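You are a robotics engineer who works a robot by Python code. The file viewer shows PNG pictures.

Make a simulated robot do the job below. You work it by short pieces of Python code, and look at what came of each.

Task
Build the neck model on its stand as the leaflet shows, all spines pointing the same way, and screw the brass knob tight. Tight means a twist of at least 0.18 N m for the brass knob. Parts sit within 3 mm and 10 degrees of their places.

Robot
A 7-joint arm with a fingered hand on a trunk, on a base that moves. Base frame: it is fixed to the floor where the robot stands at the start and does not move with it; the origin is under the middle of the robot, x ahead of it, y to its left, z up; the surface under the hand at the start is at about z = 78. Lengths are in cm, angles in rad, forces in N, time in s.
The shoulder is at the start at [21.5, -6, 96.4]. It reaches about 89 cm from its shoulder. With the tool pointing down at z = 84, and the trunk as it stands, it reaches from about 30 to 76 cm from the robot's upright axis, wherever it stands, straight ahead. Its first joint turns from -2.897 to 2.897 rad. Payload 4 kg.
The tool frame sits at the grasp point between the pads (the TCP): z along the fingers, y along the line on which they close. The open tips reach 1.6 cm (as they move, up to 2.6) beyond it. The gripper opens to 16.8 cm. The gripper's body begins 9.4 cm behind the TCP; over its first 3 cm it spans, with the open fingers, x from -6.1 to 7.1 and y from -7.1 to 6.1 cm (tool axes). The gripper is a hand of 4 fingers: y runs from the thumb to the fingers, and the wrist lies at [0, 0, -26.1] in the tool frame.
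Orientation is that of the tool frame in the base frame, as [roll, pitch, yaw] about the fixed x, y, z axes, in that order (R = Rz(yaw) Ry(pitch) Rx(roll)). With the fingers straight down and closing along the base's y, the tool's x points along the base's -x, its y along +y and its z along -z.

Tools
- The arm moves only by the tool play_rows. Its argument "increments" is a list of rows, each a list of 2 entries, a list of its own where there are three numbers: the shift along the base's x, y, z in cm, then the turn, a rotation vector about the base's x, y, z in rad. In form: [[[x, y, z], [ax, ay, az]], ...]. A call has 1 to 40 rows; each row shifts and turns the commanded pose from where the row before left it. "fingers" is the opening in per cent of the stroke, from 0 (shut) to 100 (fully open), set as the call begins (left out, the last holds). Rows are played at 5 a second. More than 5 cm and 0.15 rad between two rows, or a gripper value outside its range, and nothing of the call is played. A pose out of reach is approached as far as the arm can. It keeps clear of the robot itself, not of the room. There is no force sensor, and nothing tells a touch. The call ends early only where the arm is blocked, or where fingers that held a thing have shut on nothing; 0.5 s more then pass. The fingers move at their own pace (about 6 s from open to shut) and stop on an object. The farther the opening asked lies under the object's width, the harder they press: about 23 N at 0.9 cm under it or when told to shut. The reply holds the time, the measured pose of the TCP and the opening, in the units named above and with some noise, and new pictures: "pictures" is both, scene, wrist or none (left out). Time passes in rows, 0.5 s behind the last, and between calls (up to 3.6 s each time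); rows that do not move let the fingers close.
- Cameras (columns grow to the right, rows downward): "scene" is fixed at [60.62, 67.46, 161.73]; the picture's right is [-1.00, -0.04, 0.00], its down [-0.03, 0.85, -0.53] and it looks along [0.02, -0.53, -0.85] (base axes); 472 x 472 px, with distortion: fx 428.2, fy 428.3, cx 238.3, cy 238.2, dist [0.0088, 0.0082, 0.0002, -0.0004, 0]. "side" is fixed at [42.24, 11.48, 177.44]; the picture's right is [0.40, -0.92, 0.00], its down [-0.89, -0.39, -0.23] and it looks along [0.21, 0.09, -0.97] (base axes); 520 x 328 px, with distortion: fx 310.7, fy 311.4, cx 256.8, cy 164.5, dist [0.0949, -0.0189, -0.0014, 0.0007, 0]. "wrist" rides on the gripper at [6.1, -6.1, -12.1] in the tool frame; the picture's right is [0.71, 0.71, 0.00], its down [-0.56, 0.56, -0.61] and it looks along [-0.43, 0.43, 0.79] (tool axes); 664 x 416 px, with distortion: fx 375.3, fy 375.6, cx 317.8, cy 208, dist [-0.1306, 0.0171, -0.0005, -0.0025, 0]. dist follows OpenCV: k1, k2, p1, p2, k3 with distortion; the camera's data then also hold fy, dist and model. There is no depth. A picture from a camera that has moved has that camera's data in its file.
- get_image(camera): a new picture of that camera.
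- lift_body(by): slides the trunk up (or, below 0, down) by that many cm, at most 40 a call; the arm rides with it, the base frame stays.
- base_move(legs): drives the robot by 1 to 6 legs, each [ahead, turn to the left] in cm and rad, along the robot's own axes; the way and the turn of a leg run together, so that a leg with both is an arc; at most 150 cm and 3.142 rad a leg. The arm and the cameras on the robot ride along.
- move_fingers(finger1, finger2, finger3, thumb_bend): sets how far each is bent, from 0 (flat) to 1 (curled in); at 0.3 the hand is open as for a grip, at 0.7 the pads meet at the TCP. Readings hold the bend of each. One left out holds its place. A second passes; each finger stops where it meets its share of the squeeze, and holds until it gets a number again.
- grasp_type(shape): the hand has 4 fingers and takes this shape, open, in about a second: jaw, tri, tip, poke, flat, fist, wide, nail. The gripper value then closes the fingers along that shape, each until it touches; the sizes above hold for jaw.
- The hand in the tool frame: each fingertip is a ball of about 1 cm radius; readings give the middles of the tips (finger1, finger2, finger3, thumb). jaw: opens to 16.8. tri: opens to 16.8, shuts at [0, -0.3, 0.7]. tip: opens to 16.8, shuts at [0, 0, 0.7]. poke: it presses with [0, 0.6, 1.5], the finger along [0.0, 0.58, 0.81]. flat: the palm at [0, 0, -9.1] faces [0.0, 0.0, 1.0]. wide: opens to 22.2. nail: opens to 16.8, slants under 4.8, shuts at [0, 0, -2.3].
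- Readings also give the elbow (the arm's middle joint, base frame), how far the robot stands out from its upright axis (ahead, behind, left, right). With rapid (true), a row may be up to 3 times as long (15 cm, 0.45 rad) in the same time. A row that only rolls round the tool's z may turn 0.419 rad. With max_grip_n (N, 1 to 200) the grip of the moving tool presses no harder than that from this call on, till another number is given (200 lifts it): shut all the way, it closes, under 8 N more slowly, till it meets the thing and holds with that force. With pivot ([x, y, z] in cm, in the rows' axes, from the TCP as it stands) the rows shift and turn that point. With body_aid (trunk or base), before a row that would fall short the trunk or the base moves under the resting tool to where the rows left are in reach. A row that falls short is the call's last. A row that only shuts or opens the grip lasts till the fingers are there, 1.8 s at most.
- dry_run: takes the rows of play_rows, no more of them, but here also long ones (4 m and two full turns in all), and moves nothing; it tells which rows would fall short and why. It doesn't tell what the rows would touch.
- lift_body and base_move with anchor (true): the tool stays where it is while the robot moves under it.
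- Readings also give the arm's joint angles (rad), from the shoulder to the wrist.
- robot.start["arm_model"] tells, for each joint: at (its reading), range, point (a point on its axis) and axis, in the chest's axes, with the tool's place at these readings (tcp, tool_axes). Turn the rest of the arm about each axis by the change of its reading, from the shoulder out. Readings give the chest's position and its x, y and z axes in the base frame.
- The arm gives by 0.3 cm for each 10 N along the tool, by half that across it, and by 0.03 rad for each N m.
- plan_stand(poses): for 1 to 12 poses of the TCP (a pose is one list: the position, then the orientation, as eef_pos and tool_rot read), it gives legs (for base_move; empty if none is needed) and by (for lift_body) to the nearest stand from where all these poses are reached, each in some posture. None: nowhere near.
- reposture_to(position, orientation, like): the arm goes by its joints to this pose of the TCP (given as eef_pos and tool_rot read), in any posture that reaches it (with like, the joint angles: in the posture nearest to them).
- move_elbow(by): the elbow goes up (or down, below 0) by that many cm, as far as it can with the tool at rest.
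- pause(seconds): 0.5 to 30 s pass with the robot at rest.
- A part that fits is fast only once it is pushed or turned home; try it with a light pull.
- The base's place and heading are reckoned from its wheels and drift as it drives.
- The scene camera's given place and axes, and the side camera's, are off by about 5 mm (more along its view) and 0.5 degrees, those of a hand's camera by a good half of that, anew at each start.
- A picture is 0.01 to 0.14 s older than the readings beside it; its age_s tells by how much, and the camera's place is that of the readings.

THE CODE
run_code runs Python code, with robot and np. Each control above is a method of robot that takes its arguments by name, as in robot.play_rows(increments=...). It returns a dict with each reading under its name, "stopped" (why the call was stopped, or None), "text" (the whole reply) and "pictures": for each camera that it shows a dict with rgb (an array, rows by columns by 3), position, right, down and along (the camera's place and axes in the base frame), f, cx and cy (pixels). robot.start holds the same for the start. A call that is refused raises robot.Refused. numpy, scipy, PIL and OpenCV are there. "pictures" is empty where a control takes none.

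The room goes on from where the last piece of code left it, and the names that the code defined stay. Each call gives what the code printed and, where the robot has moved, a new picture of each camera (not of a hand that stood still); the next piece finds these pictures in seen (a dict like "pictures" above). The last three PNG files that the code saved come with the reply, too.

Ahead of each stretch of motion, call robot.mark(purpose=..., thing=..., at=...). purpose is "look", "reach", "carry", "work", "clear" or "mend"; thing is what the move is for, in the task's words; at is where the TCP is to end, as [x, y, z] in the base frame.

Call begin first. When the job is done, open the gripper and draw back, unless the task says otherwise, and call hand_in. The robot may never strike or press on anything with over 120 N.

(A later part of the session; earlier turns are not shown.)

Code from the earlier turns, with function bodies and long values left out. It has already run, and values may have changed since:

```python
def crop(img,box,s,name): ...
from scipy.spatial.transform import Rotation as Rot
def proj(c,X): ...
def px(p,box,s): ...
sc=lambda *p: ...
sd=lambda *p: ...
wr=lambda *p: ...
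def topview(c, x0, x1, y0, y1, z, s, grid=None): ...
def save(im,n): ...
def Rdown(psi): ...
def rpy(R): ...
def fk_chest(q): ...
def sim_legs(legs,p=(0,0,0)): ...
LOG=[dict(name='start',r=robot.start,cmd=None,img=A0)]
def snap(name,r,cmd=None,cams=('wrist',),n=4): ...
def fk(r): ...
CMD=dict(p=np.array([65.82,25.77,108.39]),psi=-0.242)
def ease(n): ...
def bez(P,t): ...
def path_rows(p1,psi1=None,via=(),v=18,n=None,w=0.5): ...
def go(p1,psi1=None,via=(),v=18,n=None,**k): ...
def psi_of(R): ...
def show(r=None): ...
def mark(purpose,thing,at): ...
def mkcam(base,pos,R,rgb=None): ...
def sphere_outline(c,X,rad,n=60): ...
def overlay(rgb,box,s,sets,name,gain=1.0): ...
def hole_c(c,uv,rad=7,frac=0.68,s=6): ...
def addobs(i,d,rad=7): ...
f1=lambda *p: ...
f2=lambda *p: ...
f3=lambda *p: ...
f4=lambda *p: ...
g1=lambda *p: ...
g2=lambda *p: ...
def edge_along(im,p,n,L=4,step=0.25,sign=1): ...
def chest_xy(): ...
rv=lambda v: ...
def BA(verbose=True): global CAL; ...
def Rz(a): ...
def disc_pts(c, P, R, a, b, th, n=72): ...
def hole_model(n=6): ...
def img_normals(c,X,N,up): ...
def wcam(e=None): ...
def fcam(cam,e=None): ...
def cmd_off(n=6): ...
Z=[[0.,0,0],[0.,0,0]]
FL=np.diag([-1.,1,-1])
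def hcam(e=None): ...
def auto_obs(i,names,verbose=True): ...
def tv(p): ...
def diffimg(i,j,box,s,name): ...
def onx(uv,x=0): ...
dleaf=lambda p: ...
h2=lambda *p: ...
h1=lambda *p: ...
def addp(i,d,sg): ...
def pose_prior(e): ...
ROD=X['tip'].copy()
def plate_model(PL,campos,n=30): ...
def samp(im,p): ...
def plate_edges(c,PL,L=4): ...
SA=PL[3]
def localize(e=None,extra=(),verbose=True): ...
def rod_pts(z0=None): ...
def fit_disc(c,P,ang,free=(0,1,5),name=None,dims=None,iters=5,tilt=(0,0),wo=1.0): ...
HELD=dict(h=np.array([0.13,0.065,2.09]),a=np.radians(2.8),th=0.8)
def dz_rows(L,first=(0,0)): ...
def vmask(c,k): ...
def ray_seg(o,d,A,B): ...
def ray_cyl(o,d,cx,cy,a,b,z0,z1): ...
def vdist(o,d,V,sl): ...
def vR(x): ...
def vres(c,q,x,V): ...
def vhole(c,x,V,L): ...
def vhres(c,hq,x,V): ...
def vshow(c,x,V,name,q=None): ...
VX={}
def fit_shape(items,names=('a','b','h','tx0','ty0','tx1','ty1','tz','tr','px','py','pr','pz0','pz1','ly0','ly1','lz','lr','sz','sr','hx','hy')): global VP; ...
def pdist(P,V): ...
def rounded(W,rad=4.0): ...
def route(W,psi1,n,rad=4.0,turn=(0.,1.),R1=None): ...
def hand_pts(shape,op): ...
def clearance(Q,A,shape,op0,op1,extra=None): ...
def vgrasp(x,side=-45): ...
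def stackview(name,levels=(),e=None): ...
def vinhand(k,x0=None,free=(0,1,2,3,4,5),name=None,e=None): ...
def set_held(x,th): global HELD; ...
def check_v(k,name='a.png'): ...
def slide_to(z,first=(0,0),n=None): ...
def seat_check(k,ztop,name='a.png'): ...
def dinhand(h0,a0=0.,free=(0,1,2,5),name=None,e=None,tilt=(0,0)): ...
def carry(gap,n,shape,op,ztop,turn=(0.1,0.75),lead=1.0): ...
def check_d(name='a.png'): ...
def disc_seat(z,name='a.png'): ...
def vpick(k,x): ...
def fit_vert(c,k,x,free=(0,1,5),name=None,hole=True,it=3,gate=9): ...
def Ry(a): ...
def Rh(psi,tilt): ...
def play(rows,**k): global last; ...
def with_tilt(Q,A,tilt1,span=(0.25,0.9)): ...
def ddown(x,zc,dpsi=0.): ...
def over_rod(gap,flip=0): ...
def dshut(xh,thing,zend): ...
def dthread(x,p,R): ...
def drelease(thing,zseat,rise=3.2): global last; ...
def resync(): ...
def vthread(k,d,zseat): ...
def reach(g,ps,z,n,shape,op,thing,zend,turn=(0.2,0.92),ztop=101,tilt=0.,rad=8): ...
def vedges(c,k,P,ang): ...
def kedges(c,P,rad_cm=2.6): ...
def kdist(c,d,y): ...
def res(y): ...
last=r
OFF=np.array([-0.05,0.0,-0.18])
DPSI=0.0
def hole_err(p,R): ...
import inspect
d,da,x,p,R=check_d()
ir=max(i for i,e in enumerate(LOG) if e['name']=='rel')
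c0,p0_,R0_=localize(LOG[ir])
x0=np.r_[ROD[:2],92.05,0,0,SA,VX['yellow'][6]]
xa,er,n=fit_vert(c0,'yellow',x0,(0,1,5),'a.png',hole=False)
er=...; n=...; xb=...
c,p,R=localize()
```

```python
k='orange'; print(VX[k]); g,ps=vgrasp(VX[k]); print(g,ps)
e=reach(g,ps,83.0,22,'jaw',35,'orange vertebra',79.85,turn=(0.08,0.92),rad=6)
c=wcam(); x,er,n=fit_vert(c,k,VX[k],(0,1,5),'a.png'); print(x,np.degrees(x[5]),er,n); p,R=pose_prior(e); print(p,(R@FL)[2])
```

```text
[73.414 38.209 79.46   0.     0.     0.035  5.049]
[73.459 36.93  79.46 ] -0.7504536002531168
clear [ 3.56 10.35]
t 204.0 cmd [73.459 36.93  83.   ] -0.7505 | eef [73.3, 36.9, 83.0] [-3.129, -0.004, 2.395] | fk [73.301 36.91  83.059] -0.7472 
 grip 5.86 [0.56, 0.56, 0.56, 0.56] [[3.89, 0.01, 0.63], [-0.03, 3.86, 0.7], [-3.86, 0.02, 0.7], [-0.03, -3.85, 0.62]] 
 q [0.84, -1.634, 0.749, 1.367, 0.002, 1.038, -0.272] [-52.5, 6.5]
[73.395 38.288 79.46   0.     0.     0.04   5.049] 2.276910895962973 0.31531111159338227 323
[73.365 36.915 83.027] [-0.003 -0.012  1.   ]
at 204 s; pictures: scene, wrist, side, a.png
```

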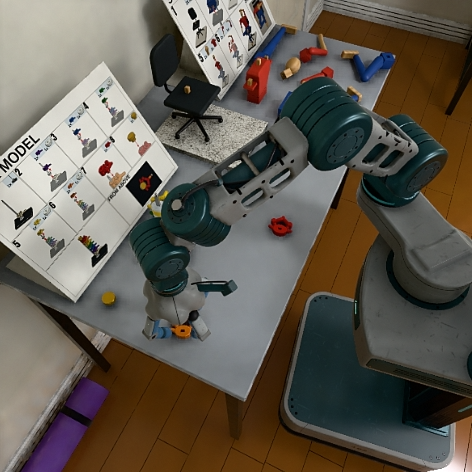

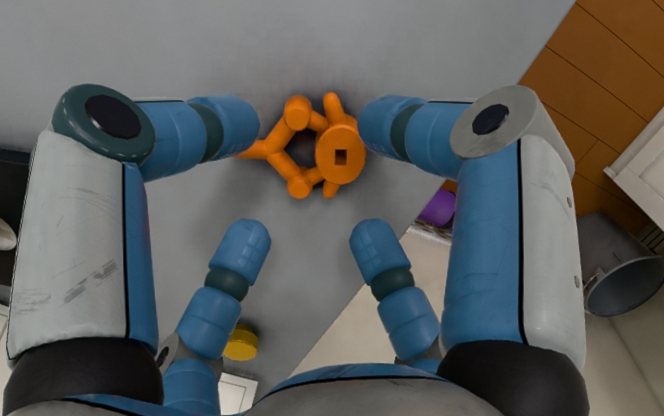

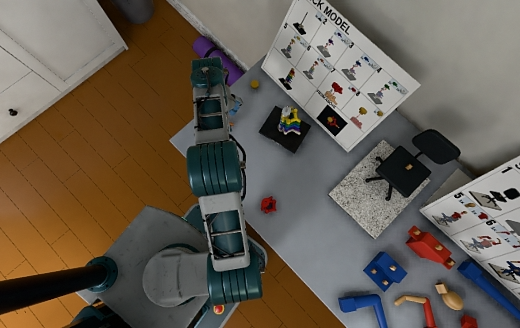

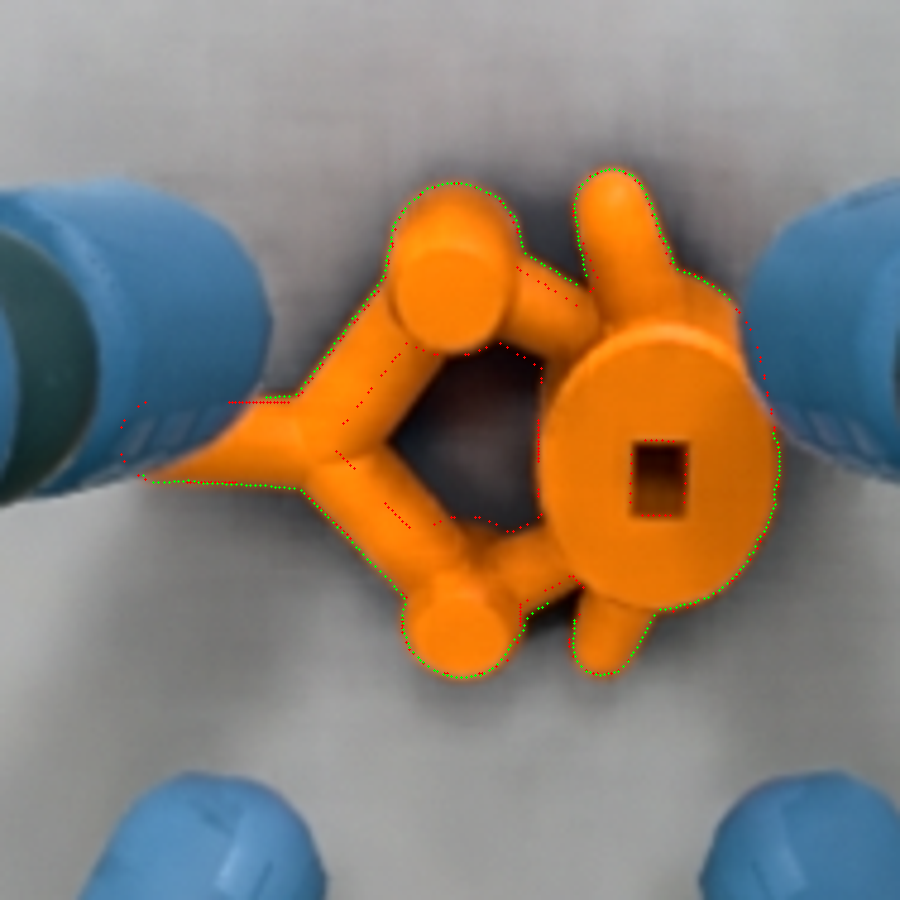

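```python
for e_ in LOG:
    if e_['name']=='p2': print((pose_prior(e_)[1]@FL)[2])
def vpick(k,x,roll=0.,g=None,h=(-0.92,0.92),ztop=79.46):
    VX[k]=x; g0,ps=vgrasp(x); g=g0 if g is None else g; p,R=pose_prior(LOG[-1])
    rows,Q=path_rows(CMD['p']+np.r_[g[:2],79.86]-p,CMD['psi']+ps-psi_of(R),(),18,5)
    ax=np.array([np.cos(CMD['psi']),np.sin(CMD['psi']),0])*roll/len(rows)
    r=play([[a,(np.array(b)+ax).tolist()] for a,b in rows])
    e=snap('p2',r,dict(CMD)); c=wcam(); x,er,n=fit_vert(c,k,VX[k],(0,1,5) if k=='red' else (0,1,5,6)); print(x,np.degrees(x[5]),er,n,pose_prior(e)[0],(pose_prior(e)[1]@FL)[2])
    assert np.linalg.norm(x[:2]-VX[k][:2])<0.25 and n>80
    if abs(x[6]-VX[k][6])<0.4: VX[k][6]=x[6]
    r=play([Z],fingers=0,max_grip_n=7); show()
    e=snap('p3',r,dict(CMD)); x0=np.r_[h,ztop-pose_prior(e)[0][2],0,0,np.radians(45),VX[k][6]]
    xa=vinhand(k,x0,free=(0,1,5)); xb=vinhand(k,xa,name='a.png'); set_held((xa+xb)/2,1.5)
vpick(k,x,roll=0.009)
```

```text
[-0.003 -0.004  1.   ]
[ 0.001 -0.004  1.   ]
[ 0.    -0.009  1.   ]
[-0.    -0.004  1.   ]
[73.418 38.343 79.46   0.     0.     0.04   5.073] 2.2666161944667698 0.45716939568992976 457 [73.447 37.129 79.933] [-0.002  0.001  1.   ]
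t 207.0 cmd [73.54  37.024 79.833] -0.7494 | eef [73.49, 37.14, 79.94] [3.141, -0.001, 2.394] | fk [73.358 37.134 79.958] -0.7464 
 grip 4.07 [0.61, 0.61, 0.61, 0.6] [[2.9, 0.03, 0.67], [-0.03, 2.9, 0.69], [-2.84, 0.02, 0.63], [-0.02, -2.92, 0.61]] 
 q [0.845, -1.639, 0.803, 1.389, -0.005, 0.949, -0.267] [-52.5, 6.5]
in hand [-0.864  0.959 -0.496] [ 0.     0.    46.032] 0.71 245
in hand [-0.94   0.873 -0.332] [-0.222 -0.398 45.763] 0.25 245
at 207 s; pictures: scene, wrist, side, a.png
```

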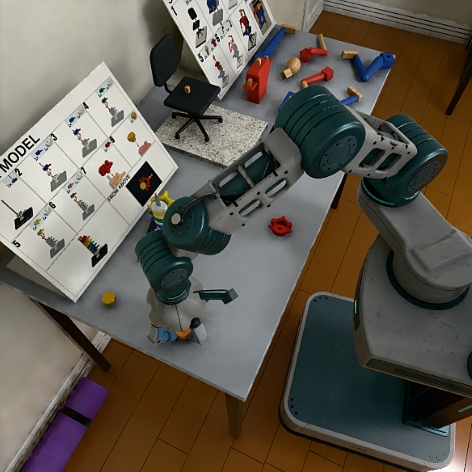

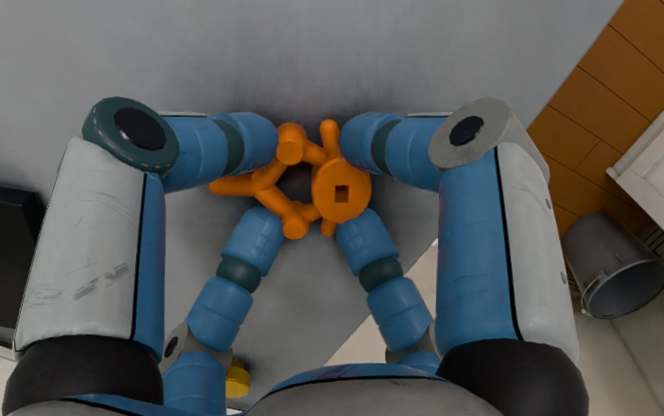

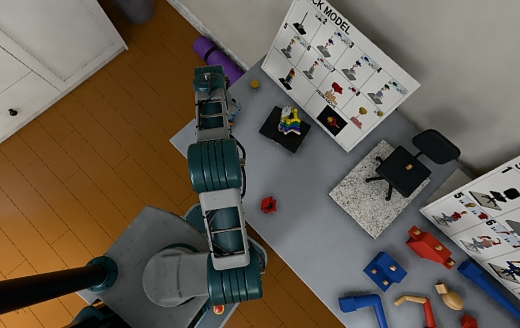

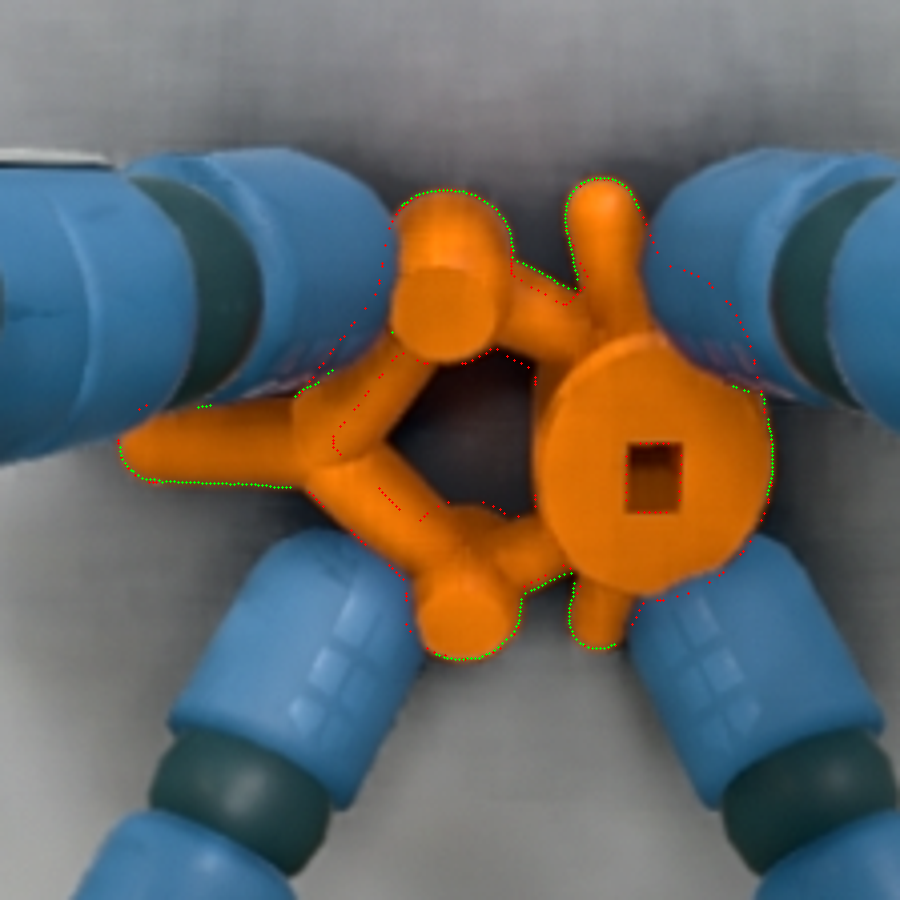

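```python
print(OFF,DPSI)
OFF=np.array([-0.05,0.,-0.12])
t,ps=over_rod(0.8); mark('carry','orange vertebra',[t[0],t[1],94.7])
carry(0.8,15,'jaw',4.2,102)
d,da,x,x1=check_v(k)
```

```text
[-0.05  0.   -0.18] 0.0
clear [ 1.54 15.  ]
t 210.5 cmd [79.054 16.109 99.647] -0.9431 | eef [79.04, 16.15, 99.77] [3.133, -0.004, 2.203] | fk [79.048 16.247 99.593] -0.9386 
 grip 4.01 [0.61, 0.61, 0.61, 0.6] [[2.9, 0.03, 0.67], [-0.03, 2.9, 0.69], [-2.89, 0.05, 0.76], [-0.02, -2.92, 0.61]] 
 q [0.942, -1.248, 0.627, 0.981, -0.173, 1.531, -0.394] [-52.5, 6.5]
loc n 53 d [-0.007 -0.063 -0.056] [-0.156  0.015 -0.009] rms 0.23 sd [0.06  0.018 0.026]
in hand [-0.908  0.91  -0.426] [-0.897 -0.518 45.638] 0.31 241
in hand [-0.902  0.905 -0.414] [ 0.     0.    46.042] 0.44 241
tcp [79.015 16.198 99.613] err [0.012 0.105 0.897] 0.25111552221807604 off [-0.039  0.089 -0.034]
at 210 s; pictures: scene, wrist, side, a.png
```

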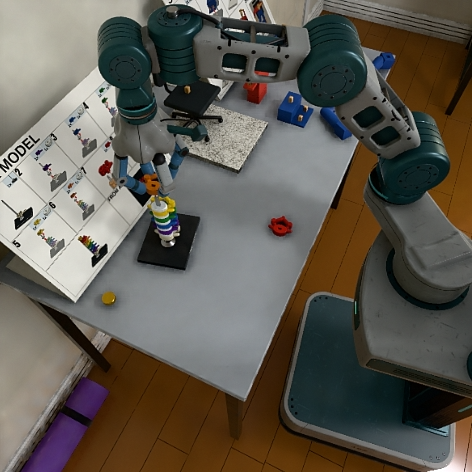

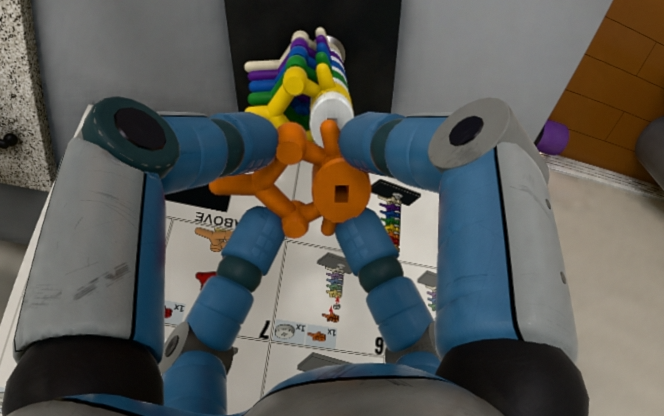

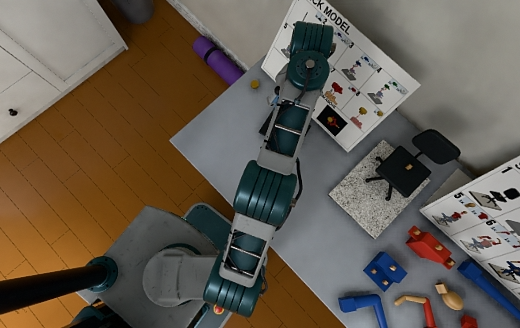

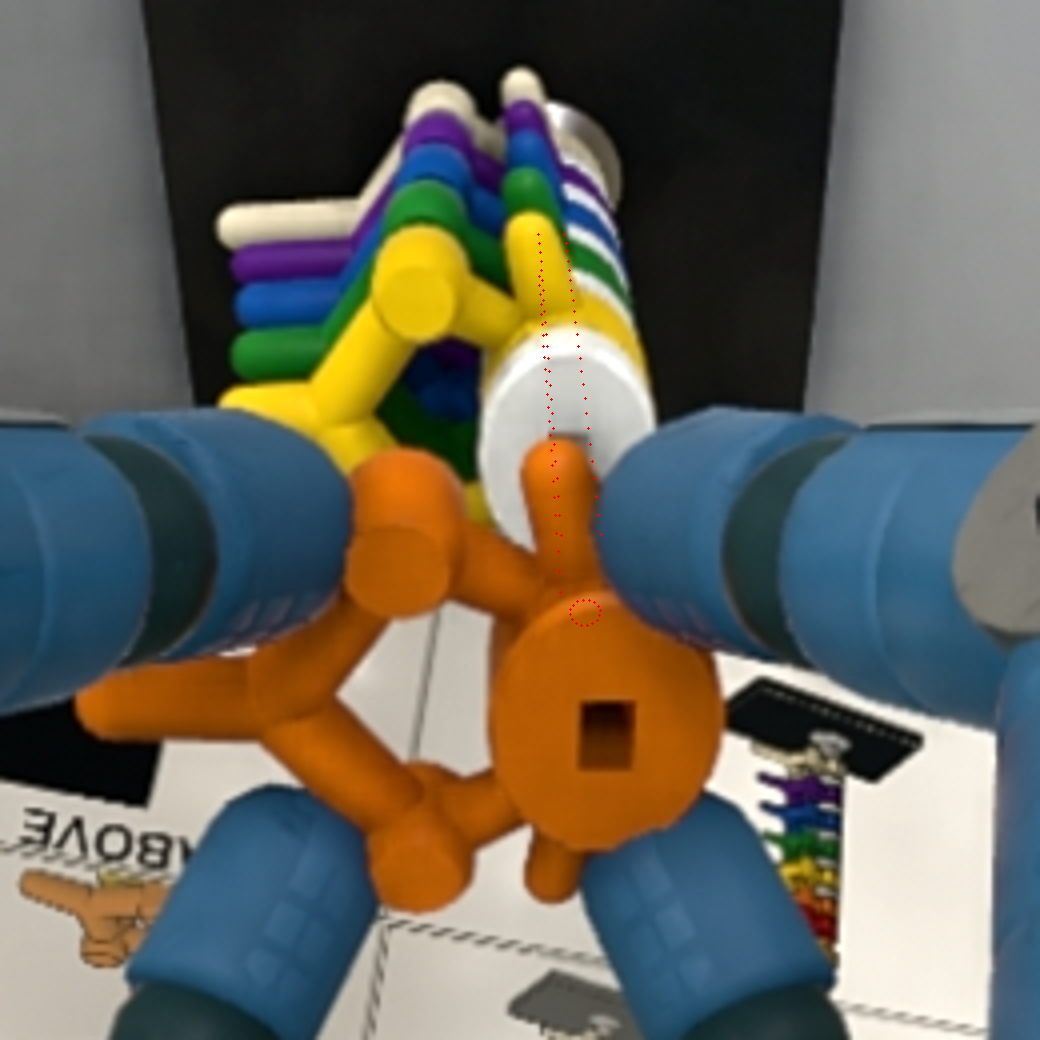

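```python
set_held((x+x1)/2,1.5); c,p,R=localize(); d,da=hole_err(p,R); print(d)
d,da,x,x1=vthread(k,d,92.85)
```

```text
loc n 53 d [-0.007 -0.063 -0.056] [-0.156  0.015 -0.009] rms 0.23 sd [0.06  0.018 0.026]
[-0.002  0.095  0.891]
loc n 49 d [-0.008 -0.077  0.002] [-0.156  0.016  0.118] rms 0.19 sd [0.06  0.017 0.022]
in hand [-0.906  0.897 -0.382] [-0.27  -0.823 45.643] 0.34 231
in hand [-0.873  0.925 -0.42 ] [ 0.     0.    45.968] 0.5 231
tcp [79.078 16.083 96.988] err [ 0.06  -0.023 -1.737] 0.15635199686268098 off [ 0.022  0.041 -0.018]
t 213.3 cmd [79.02  16.076 94.78 ] -0.9431 | eef [78.93, 16.19, 94.91] [3.132, -0.003, 2.2] | fk [79.084 16.064 94.836] -0.9419 
 grip 4.13 [0.61, 0.61, 0.61, 0.6] [[2.88, -0.04, 0.56], [-0.03, 2.93, 0.63], [-2.94, -0.06, 0.63], [-0.02, -2.92, 0.61]] 
 q [1.079, -1.41, 0.728, 0.977, -0.049, 1.429, -0.49] [-52.5, 6.5]
loc n 46 d [-0.009 -0.084 -0.013] [-0.146  0.028  0.301] rms 0.24 sd [0.06  0.016 0.02 ]
in hand [-0.871  0.934 -0.43 ] [-0.471 -0.636 45.559] 0.36 202
in hand [-0.861  0.924 -0.42 ] [ 0.     0.    45.997] 0.39 202
tcp [78.995 16.052 94.884] err [-0.014 -0.05  -3.838] 0.06995649123747183 off [-0.025 -0.023  0.104]
at 213 s; pictures: scene, wrist, side, b.png
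```

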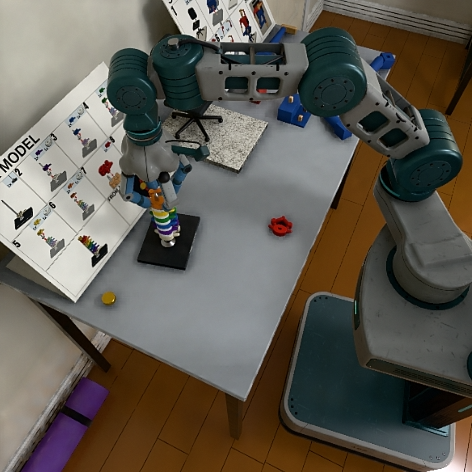

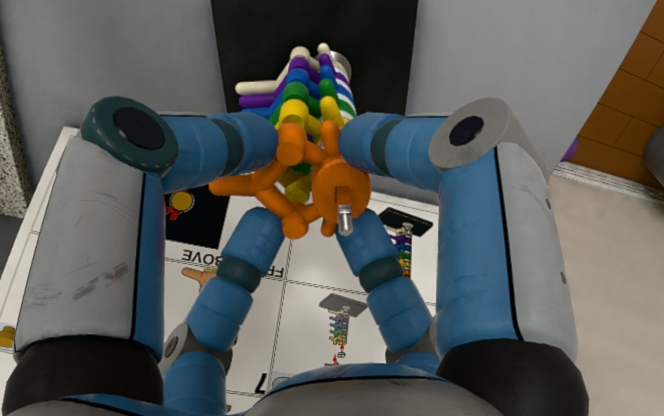

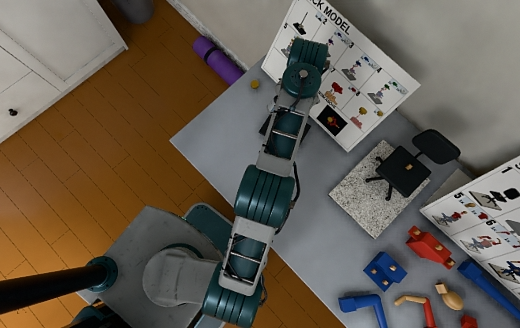

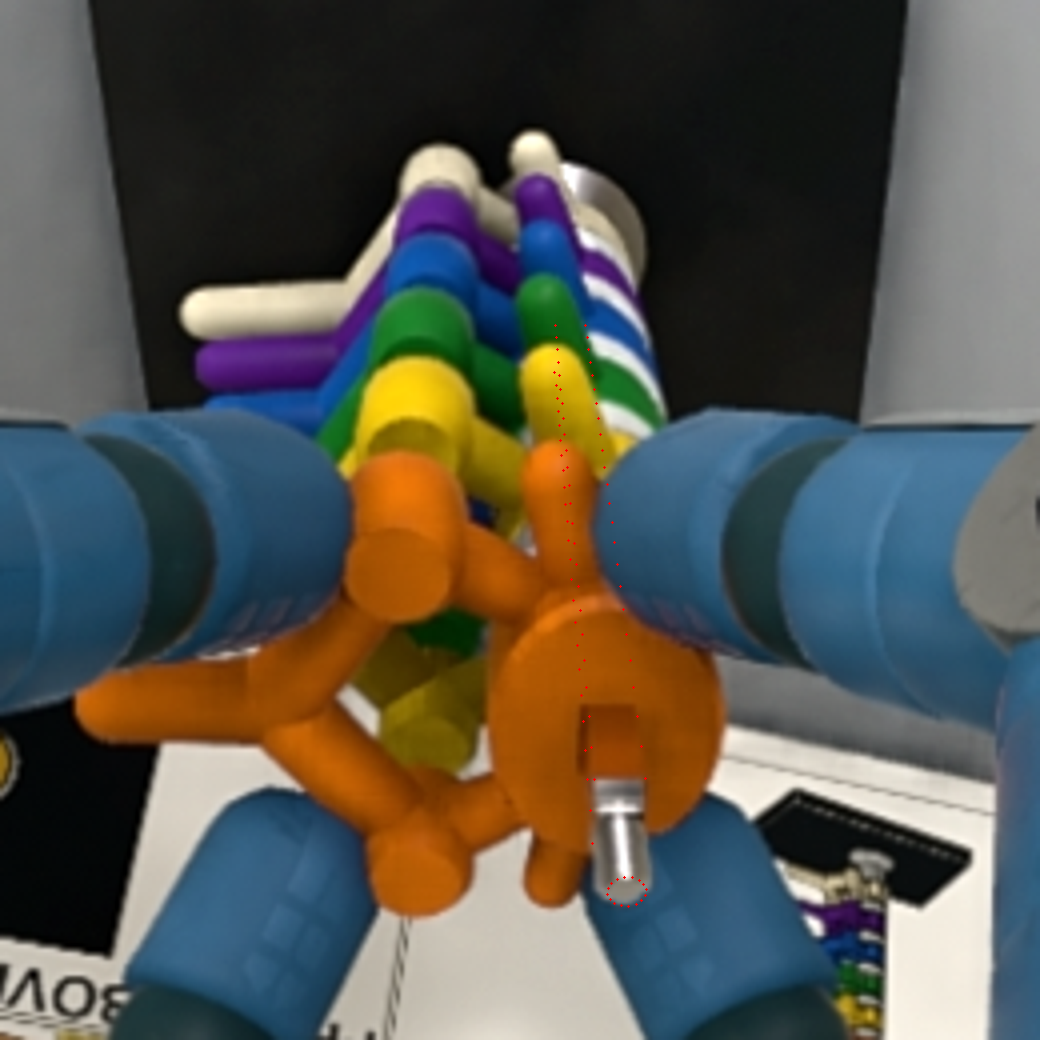

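```python
p0=CMD['p']; mark('clear','orange vertebra',[p0[0],p0[1],p0[2]+3.2])
r=play([Z,Z]+dz_rows(-3.2*np.array([0.15,0.3,0.35,0.2])),fingers=40); show()
xs=seat_check('orange',94.3)
c=fcam('scene'); print(VX['red']); u=proj(c,VX['red'][:3]).astype(int); crop(c['rgb'],(u[0]-25,u[1]-25,u[0]+25,u[1]+25),16,'b.png')
```

```text
t 215.7 cmd [79.02  16.076 97.98 ] -0.9431 | eef [79.02, 16.15, 97.99] [3.134, -0.003, 2.202] | fk [79.05  16.276 97.839] -0.9366 
 grip 6.71 [0.54, 0.54, 0.54, 0.54] [[4.29, -0.05, 0.69], [-0.04, 4.32, 0.67], [-4.29, 0.0, 0.7], [-0.07, -4.35, 0.76]] 
 q [1.021, -1.346, 0.682, 0.951, -0.094, 1.503, -0.456] [-52.5, 6.5]
loc n 39 d [-0.048 -0.081 -0.043] [-0.179  0.117  0.026] rms 0.23 sd [0.036 0.016 0.026]
seat [79.216 17.342 94.329] 0.04845174703004819 0.2135214993206324 249 tcp [78.996 16.105 97.891]
[54.005 12.776 79.46   0.     0.    -0.253  3.8  ]
at 216 s; pictures: scene, wrist, side, a.png, b.png
```

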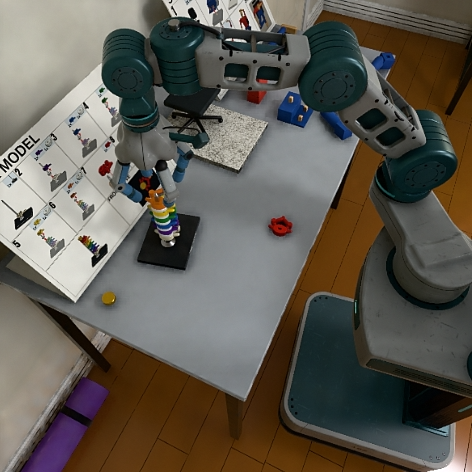

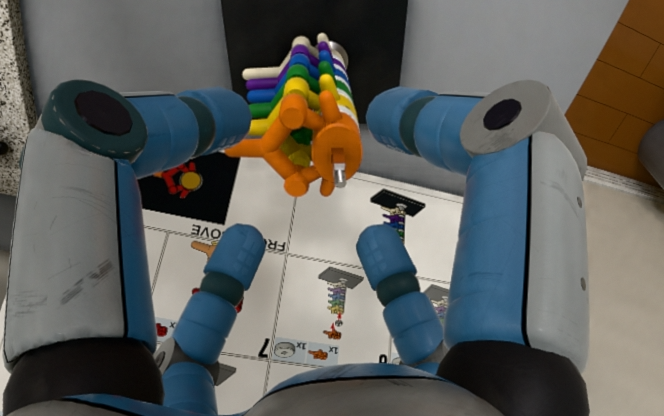

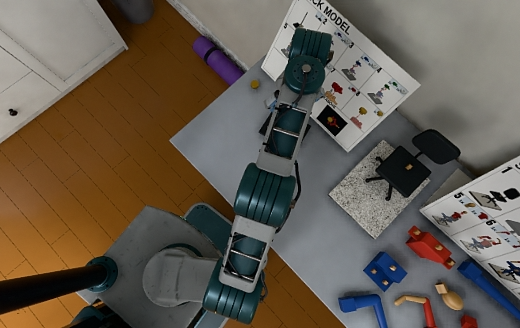

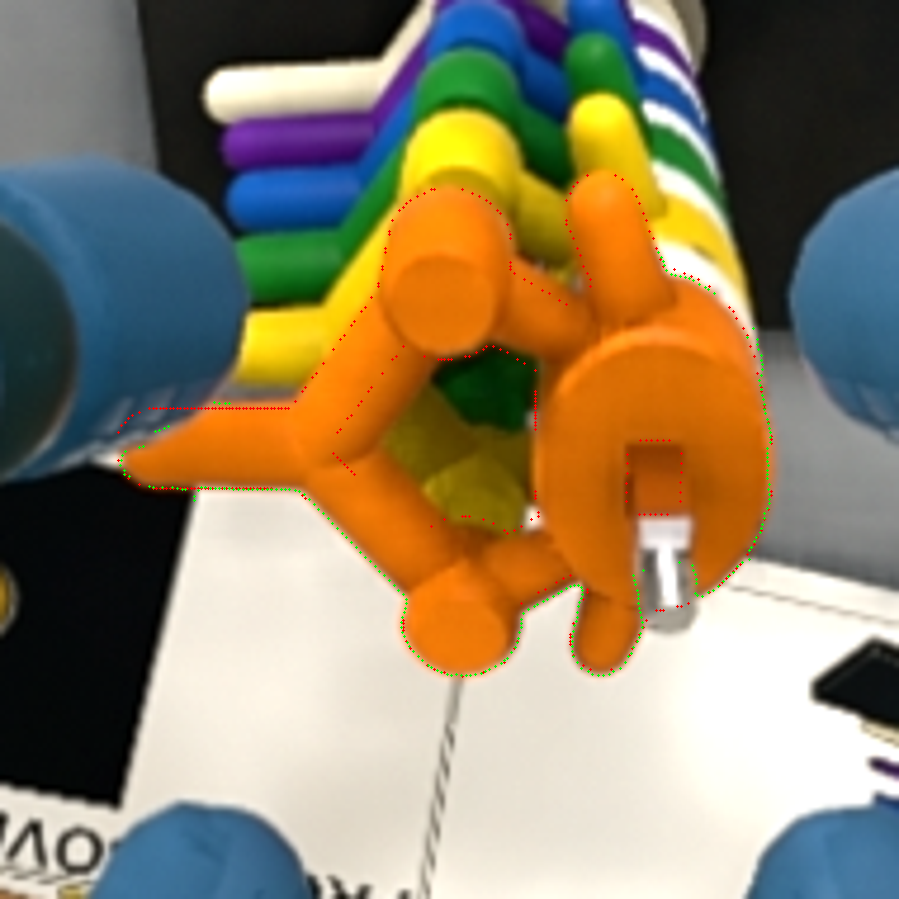

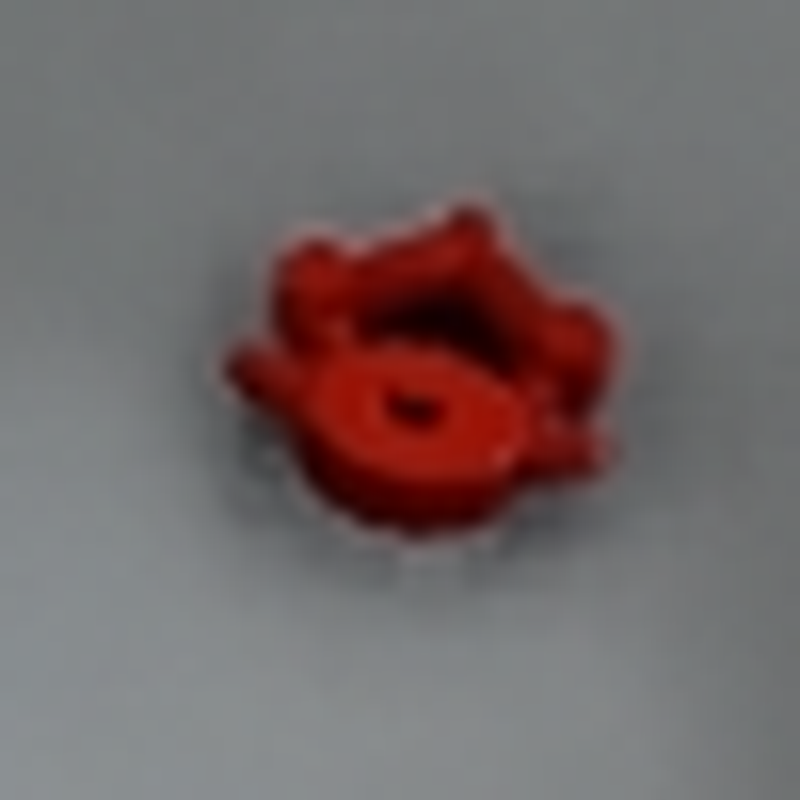

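```python
def reach(g,ps,z,n,shape,op,thing,zend,turn=(0.2,0.92),ztop=101,tilt=0.,rad=8):
    p0=CMD['p']; rows,Q,A=route([[p0[0],p0[1],ztop],[g[0],g[1],ztop],[g[0],g[1],z]],ps,n,rad=rad,turn=turn); rows=with_tilt(Q,A,tilt)
    cl=clearance(Q,A,shape,last['grip_width'],op*0.168); print('clear',cl); assert min(cl)>0.8
    t=robot.dry_run(increments=rows)['text']; assert t.startswith('every row'),t
    mark('reach',thing,[g[0],g[1],zend]); r=play(rows,fingers=op,max_grip_n=7); show()
    return snap('hover',r,dict(CMD),('wrist','scene'))
k='red'; g,ps=vgrasp(VX[k]); print(g,ps)
e=reach(g,ps,83.0,15,'jaw',35,'red vertebra',79.85,ztop=101.5,rad=6)
c=wcam(); x,er,n=fit_vert(c,k,VX[k],(0,1,5),'a.png'); print(x,np.degrees(x[5]),er,n); p,R=pose_prior(e); print(p,(R@FL)[2])
print(fit_vert(c,k,x,(0,1,2,5,6)))
```

```text
[53.685 11.537 79.46 ] -1.0385357009341667
clear [ 1.86 13.24]
t 219.1 cmd [53.685 11.537 83.   ] -1.0385 | eef [53.55, 11.43, 82.96] [3.137, -0.004, 2.105] | fk [53.584 11.577 82.843] -1.0375 
 grip 5.78 [0.56, 0.56, 0.56, 0.56] [[3.95, -0.06, 0.7], [0.05, 3.91, 0.75], [-3.86, 0.02, 0.72], [0.06, -3.92, 0.67]] 
 q [1.747, -1.969, 0.342, 2.056, -0.009, 0.74, -0.546] [-52.5, 6.5]
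[53.919 12.834 79.46   0.     0.    -0.246  3.8  ] -14.123119646922623 0.32881142940456415 313
[53.505 11.518 82.894] [-0.004  0.006  1.   ]
(array([53.936, 12.829, 79.428,  0.   ,  0.   , -0.246,  3.758]), np.float64(0.2775754799380504), 313)
at 219 s; pictures: scene, wrist, side, a.png
```

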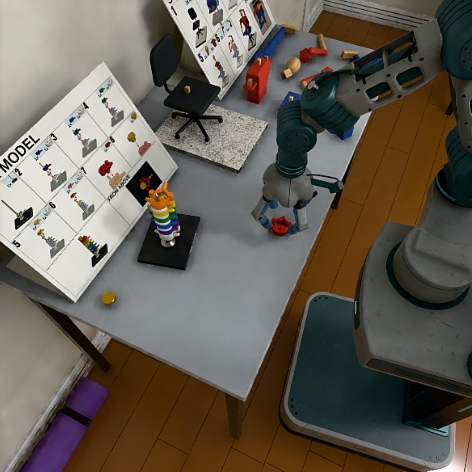

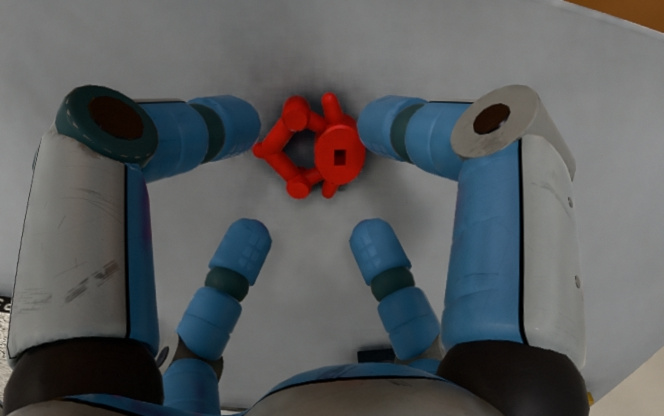

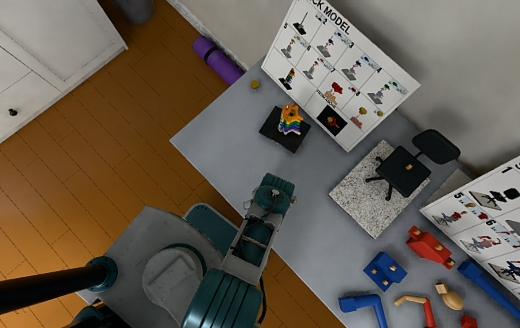

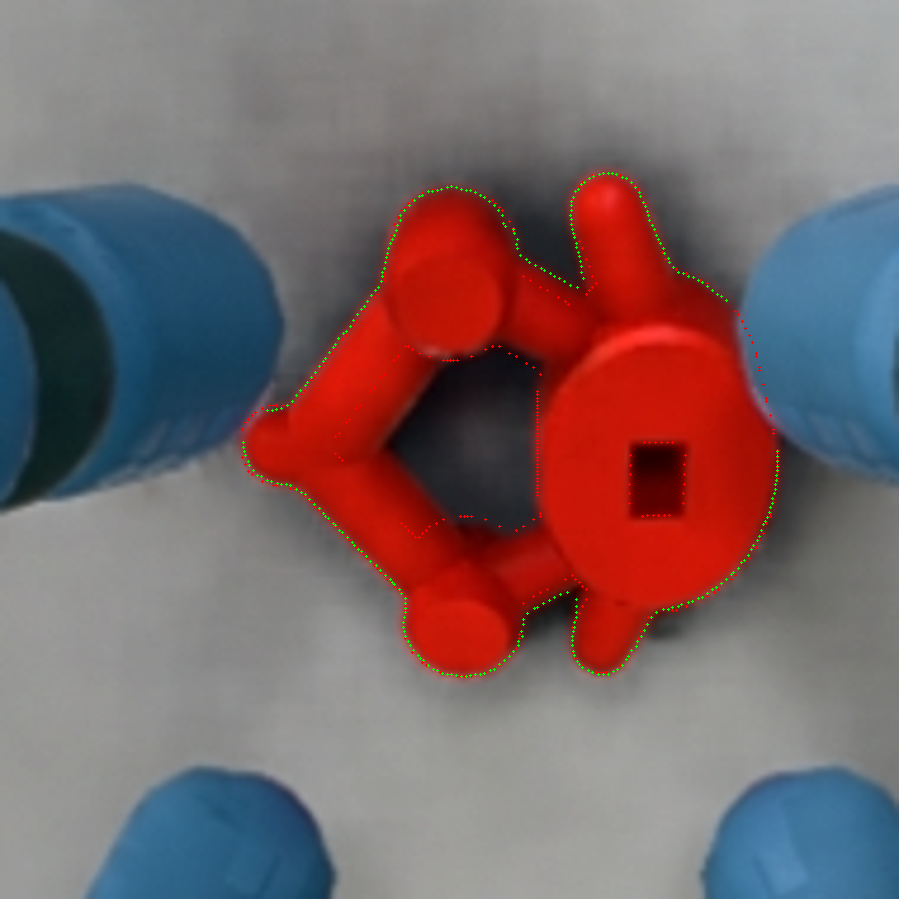

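```python
x[6]=3.76
vpick(k,x,roll=-0.004)
```

```text
[53.958 12.785 79.46   0.     0.    -0.249  3.76 ] -14.247388455154722 0.3356936976013142 378 [53.83  11.699 79.955] [-0.005  0.005  1.   ]
t 221.8 cmd [53.787 11.611 79.966] -1.0331 | eef [53.79, 11.71, 80.1] [3.136, -0.005, 2.112] | fk [53.911 11.812 79.948] -1.029 
 grip 4.11 [0.6, 0.61, 0.61, 0.6] [[3.07, -0.01, 0.62], [-0.02, 2.96, 0.71], [-2.86, 0.01, 0.57], [0.03, -2.78, 0.55]] 
 q [1.728, -1.96, 0.419, 2.068, -0.009, 0.651, -0.545] [-52.5, 6.5]
in hand [-0.995  0.879 -0.535] [ 0.     0.    44.274] 0.48 219
in hand [-1.038  0.838 -0.45 ] [-0.738 -0.537 44.032] 0.28 219
at 222 s; pictures: scene, wrist, side, a.png
```

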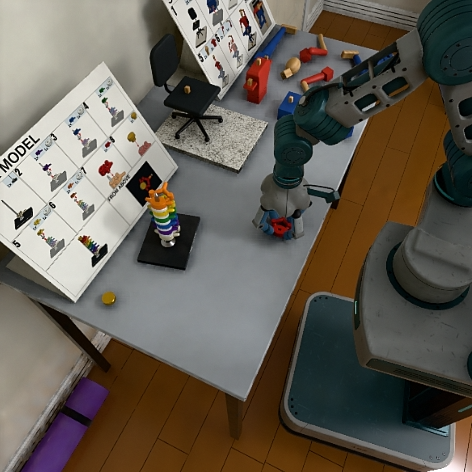

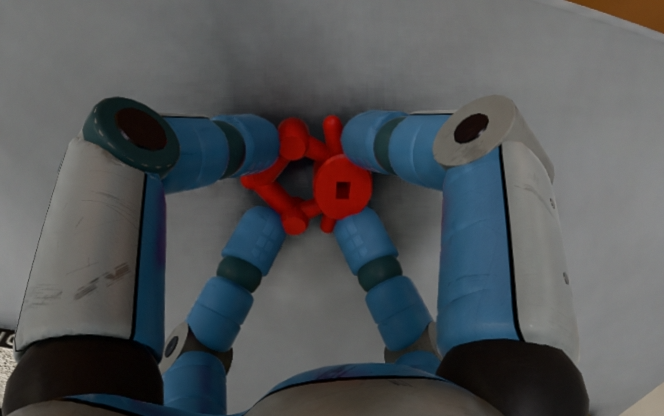

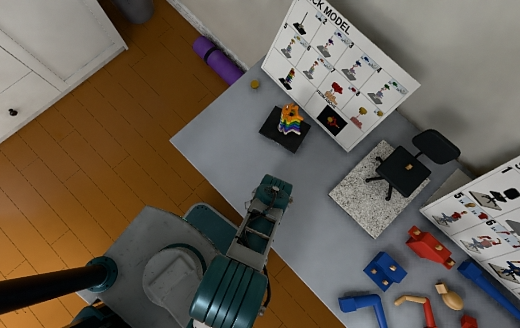

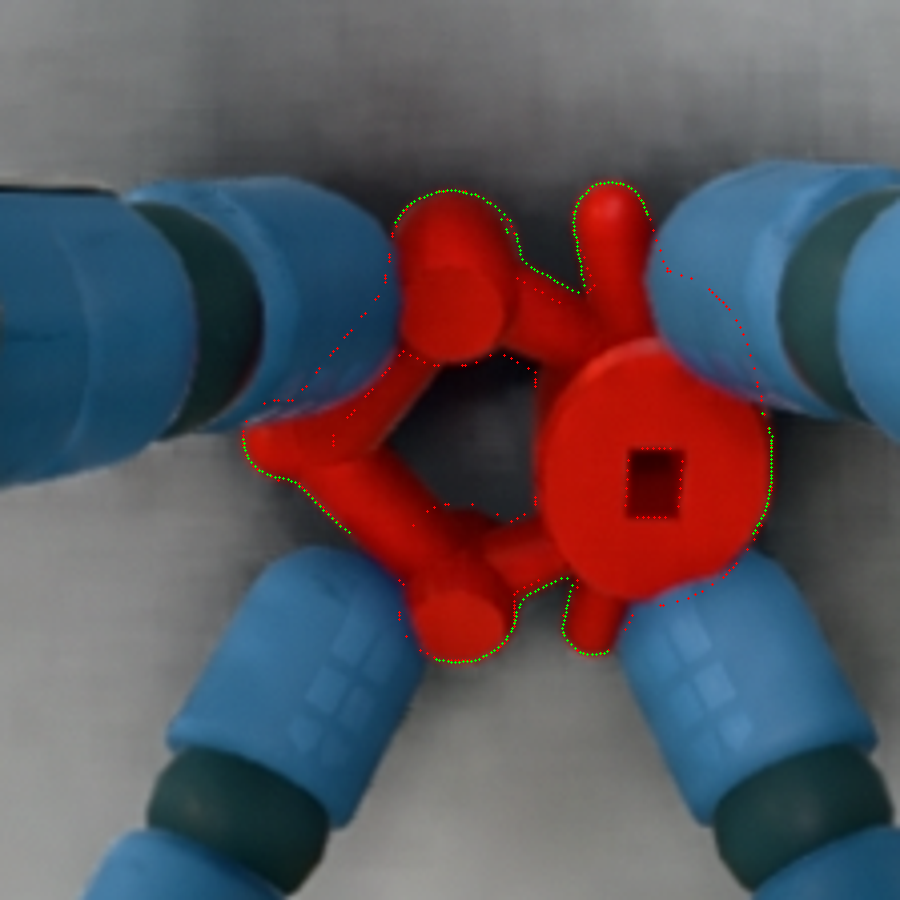

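```python
OFF=np.array([-0.05,0.03,-0.08])
t,ps=over_rod(0.8); mark('carry','red vertebra',[t[0],t[1],96.3])
carry(0.8,16,'jaw',4.2,102)
d,da,x,x1=check_v(k)
```

```text
clear [ 1.45 14.82]
t 225.5 cmd [79.212 16.023 99.686] -0.9127 | eef [79.17, 15.94, 99.53] [-3.141, -0.001, 2.23] | fk [79.25  16.079 99.49 ] -0.9104 
 grip 4.16 [0.6, 0.61, 0.61, 0.6] [[3.07, -0.01, 0.62], [-0.02, 2.96, 0.71], [-2.86, 0.01, 0.57], [0.03, -2.78, 0.55]] 
 q [0.867, -1.189, 0.569, 1.077, -0.005, 1.497, -0.574] [-52.5, 6.5]
loc n 52 d [-0.003 -0.02   0.01 ] [-0.057  0.008  0.04 ] rms 0.22 sd [0.06  0.018 0.024]
in hand [-1.031  0.842 -0.437] [-0.09  -0.013 43.921] 0.22 139
in hand [-1.002  0.873 -0.493] [ 0.     0.    44.012] 0.3 139
tcp [79.215 15.971 99.535] err [ 0.048 -0.081  0.729] 0.08350512716075098 off [ 0.003 -0.052 -0.151]
at 225 s; pictures: scene, wrist, side, a.png
```

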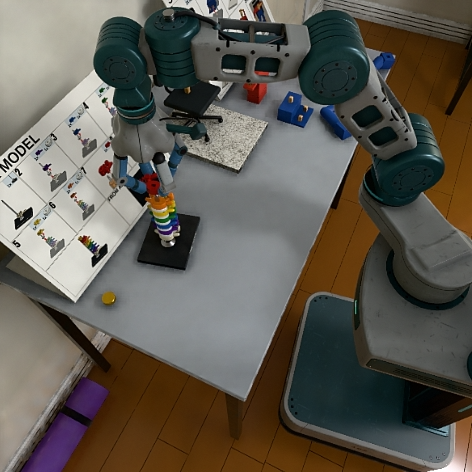

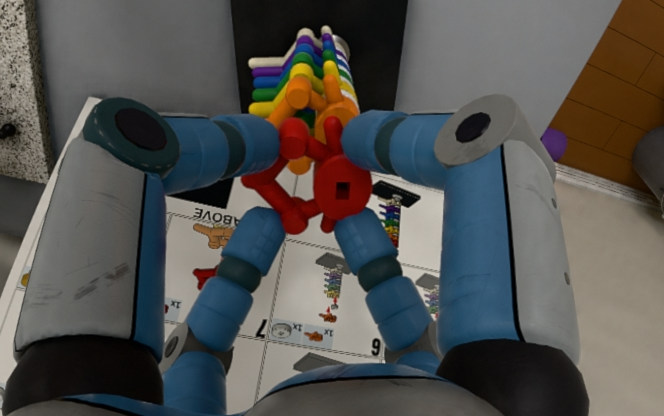

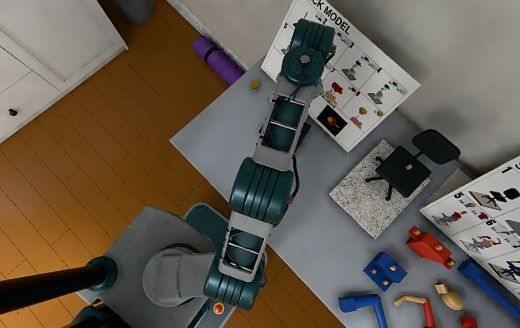

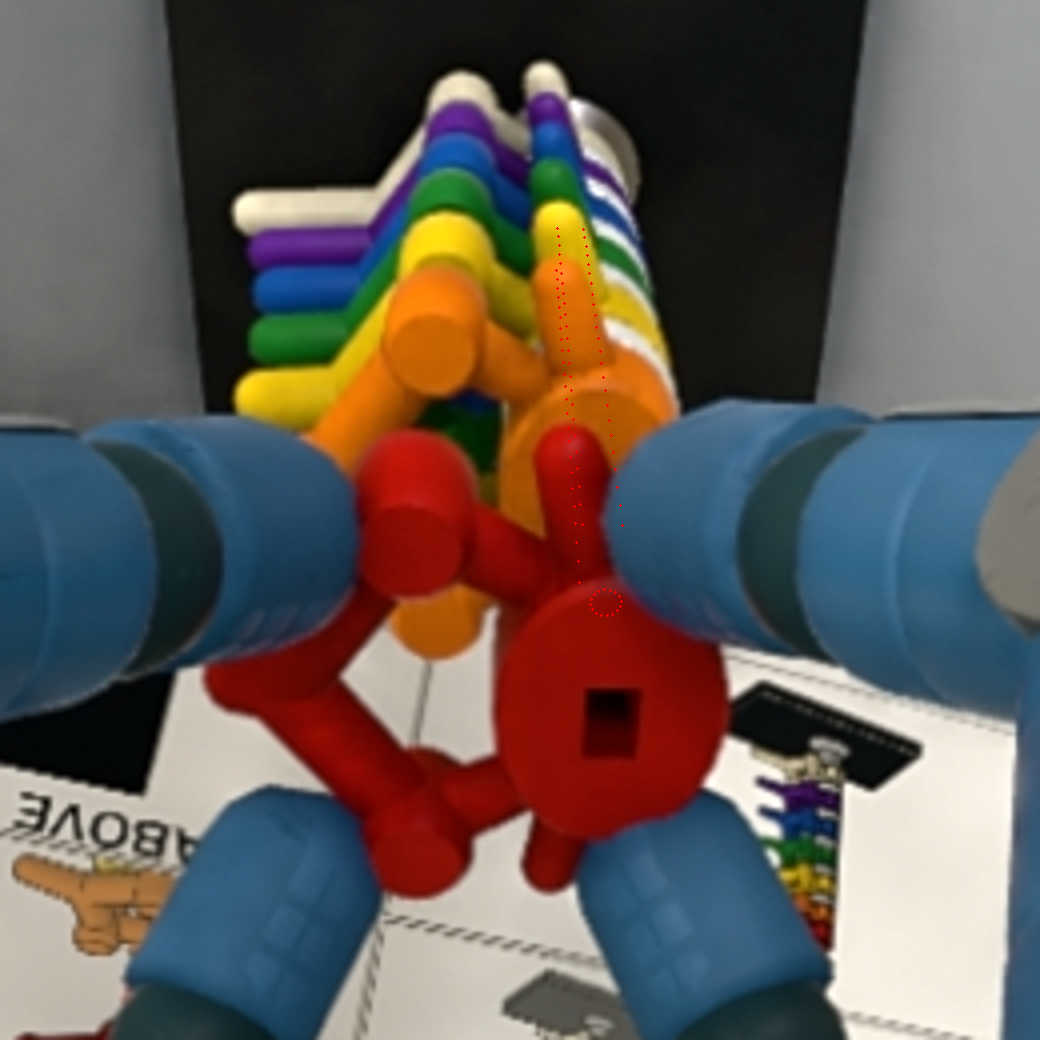

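```python
set_held((x+x1)/2,1.5); c,p,R=localize(); d,da=hole_err(p,R); print(d)
L=np.array([0.15,0.3,0.4,0.5,0.55,0.55,0.45,0.25]); r=play(dz_rows(L*(ROD[2]+d[2]-94.36)/L.sum(),(-d[0]*0.85,-d[1]*0.9))); show()
d,da,x,x1=check_v(k)
```

```text
loc n 52 d [-0.003 -0.02   0.01 ] [-0.057  0.008  0.04 ] rms 0.22 sd [0.06  0.018 0.024]
[ 0.049 -0.072  0.757]
t 227.6 cmd [79.17  16.088 96.475] -0.9127 | eef [79.2, 15.97, 96.47] [-3.141, -0.001, 2.228] | fk [79.201 16.182 96.351] -0.9124 
 grip 4.08 [0.6, 0.61, 0.61, 0.6] [[3.0, 0.0, 0.54], [-0.02, 2.96, 0.71], [-2.89, -0.05, 0.71], [-0.01, -2.89, 0.63]] 
 q [0.904, -1.234, 0.593, 1.148, 0.0, 1.4, -0.569] [-52.5, 6.5]
loc n 46 d [-0.008 -0.073 -0.012] [-0.148  0.014  0.173] rms 0.24 sd [0.06  0.017 0.022]
in hand [-1.051  0.779 -0.485] [ 1.603 -1.826 44.411] 0.16 143
in hand [-0.994  0.848 -0.465] [ 0.     0.    43.851] 0.31 143
tcp [79.187 16.076 96.392] err [ 0.029  0.033 -2.385] -0.21077258113201955 off [ 0.018 -0.011 -0.083]
at 228 s; pictures: scene, wrist, side, a.png
```

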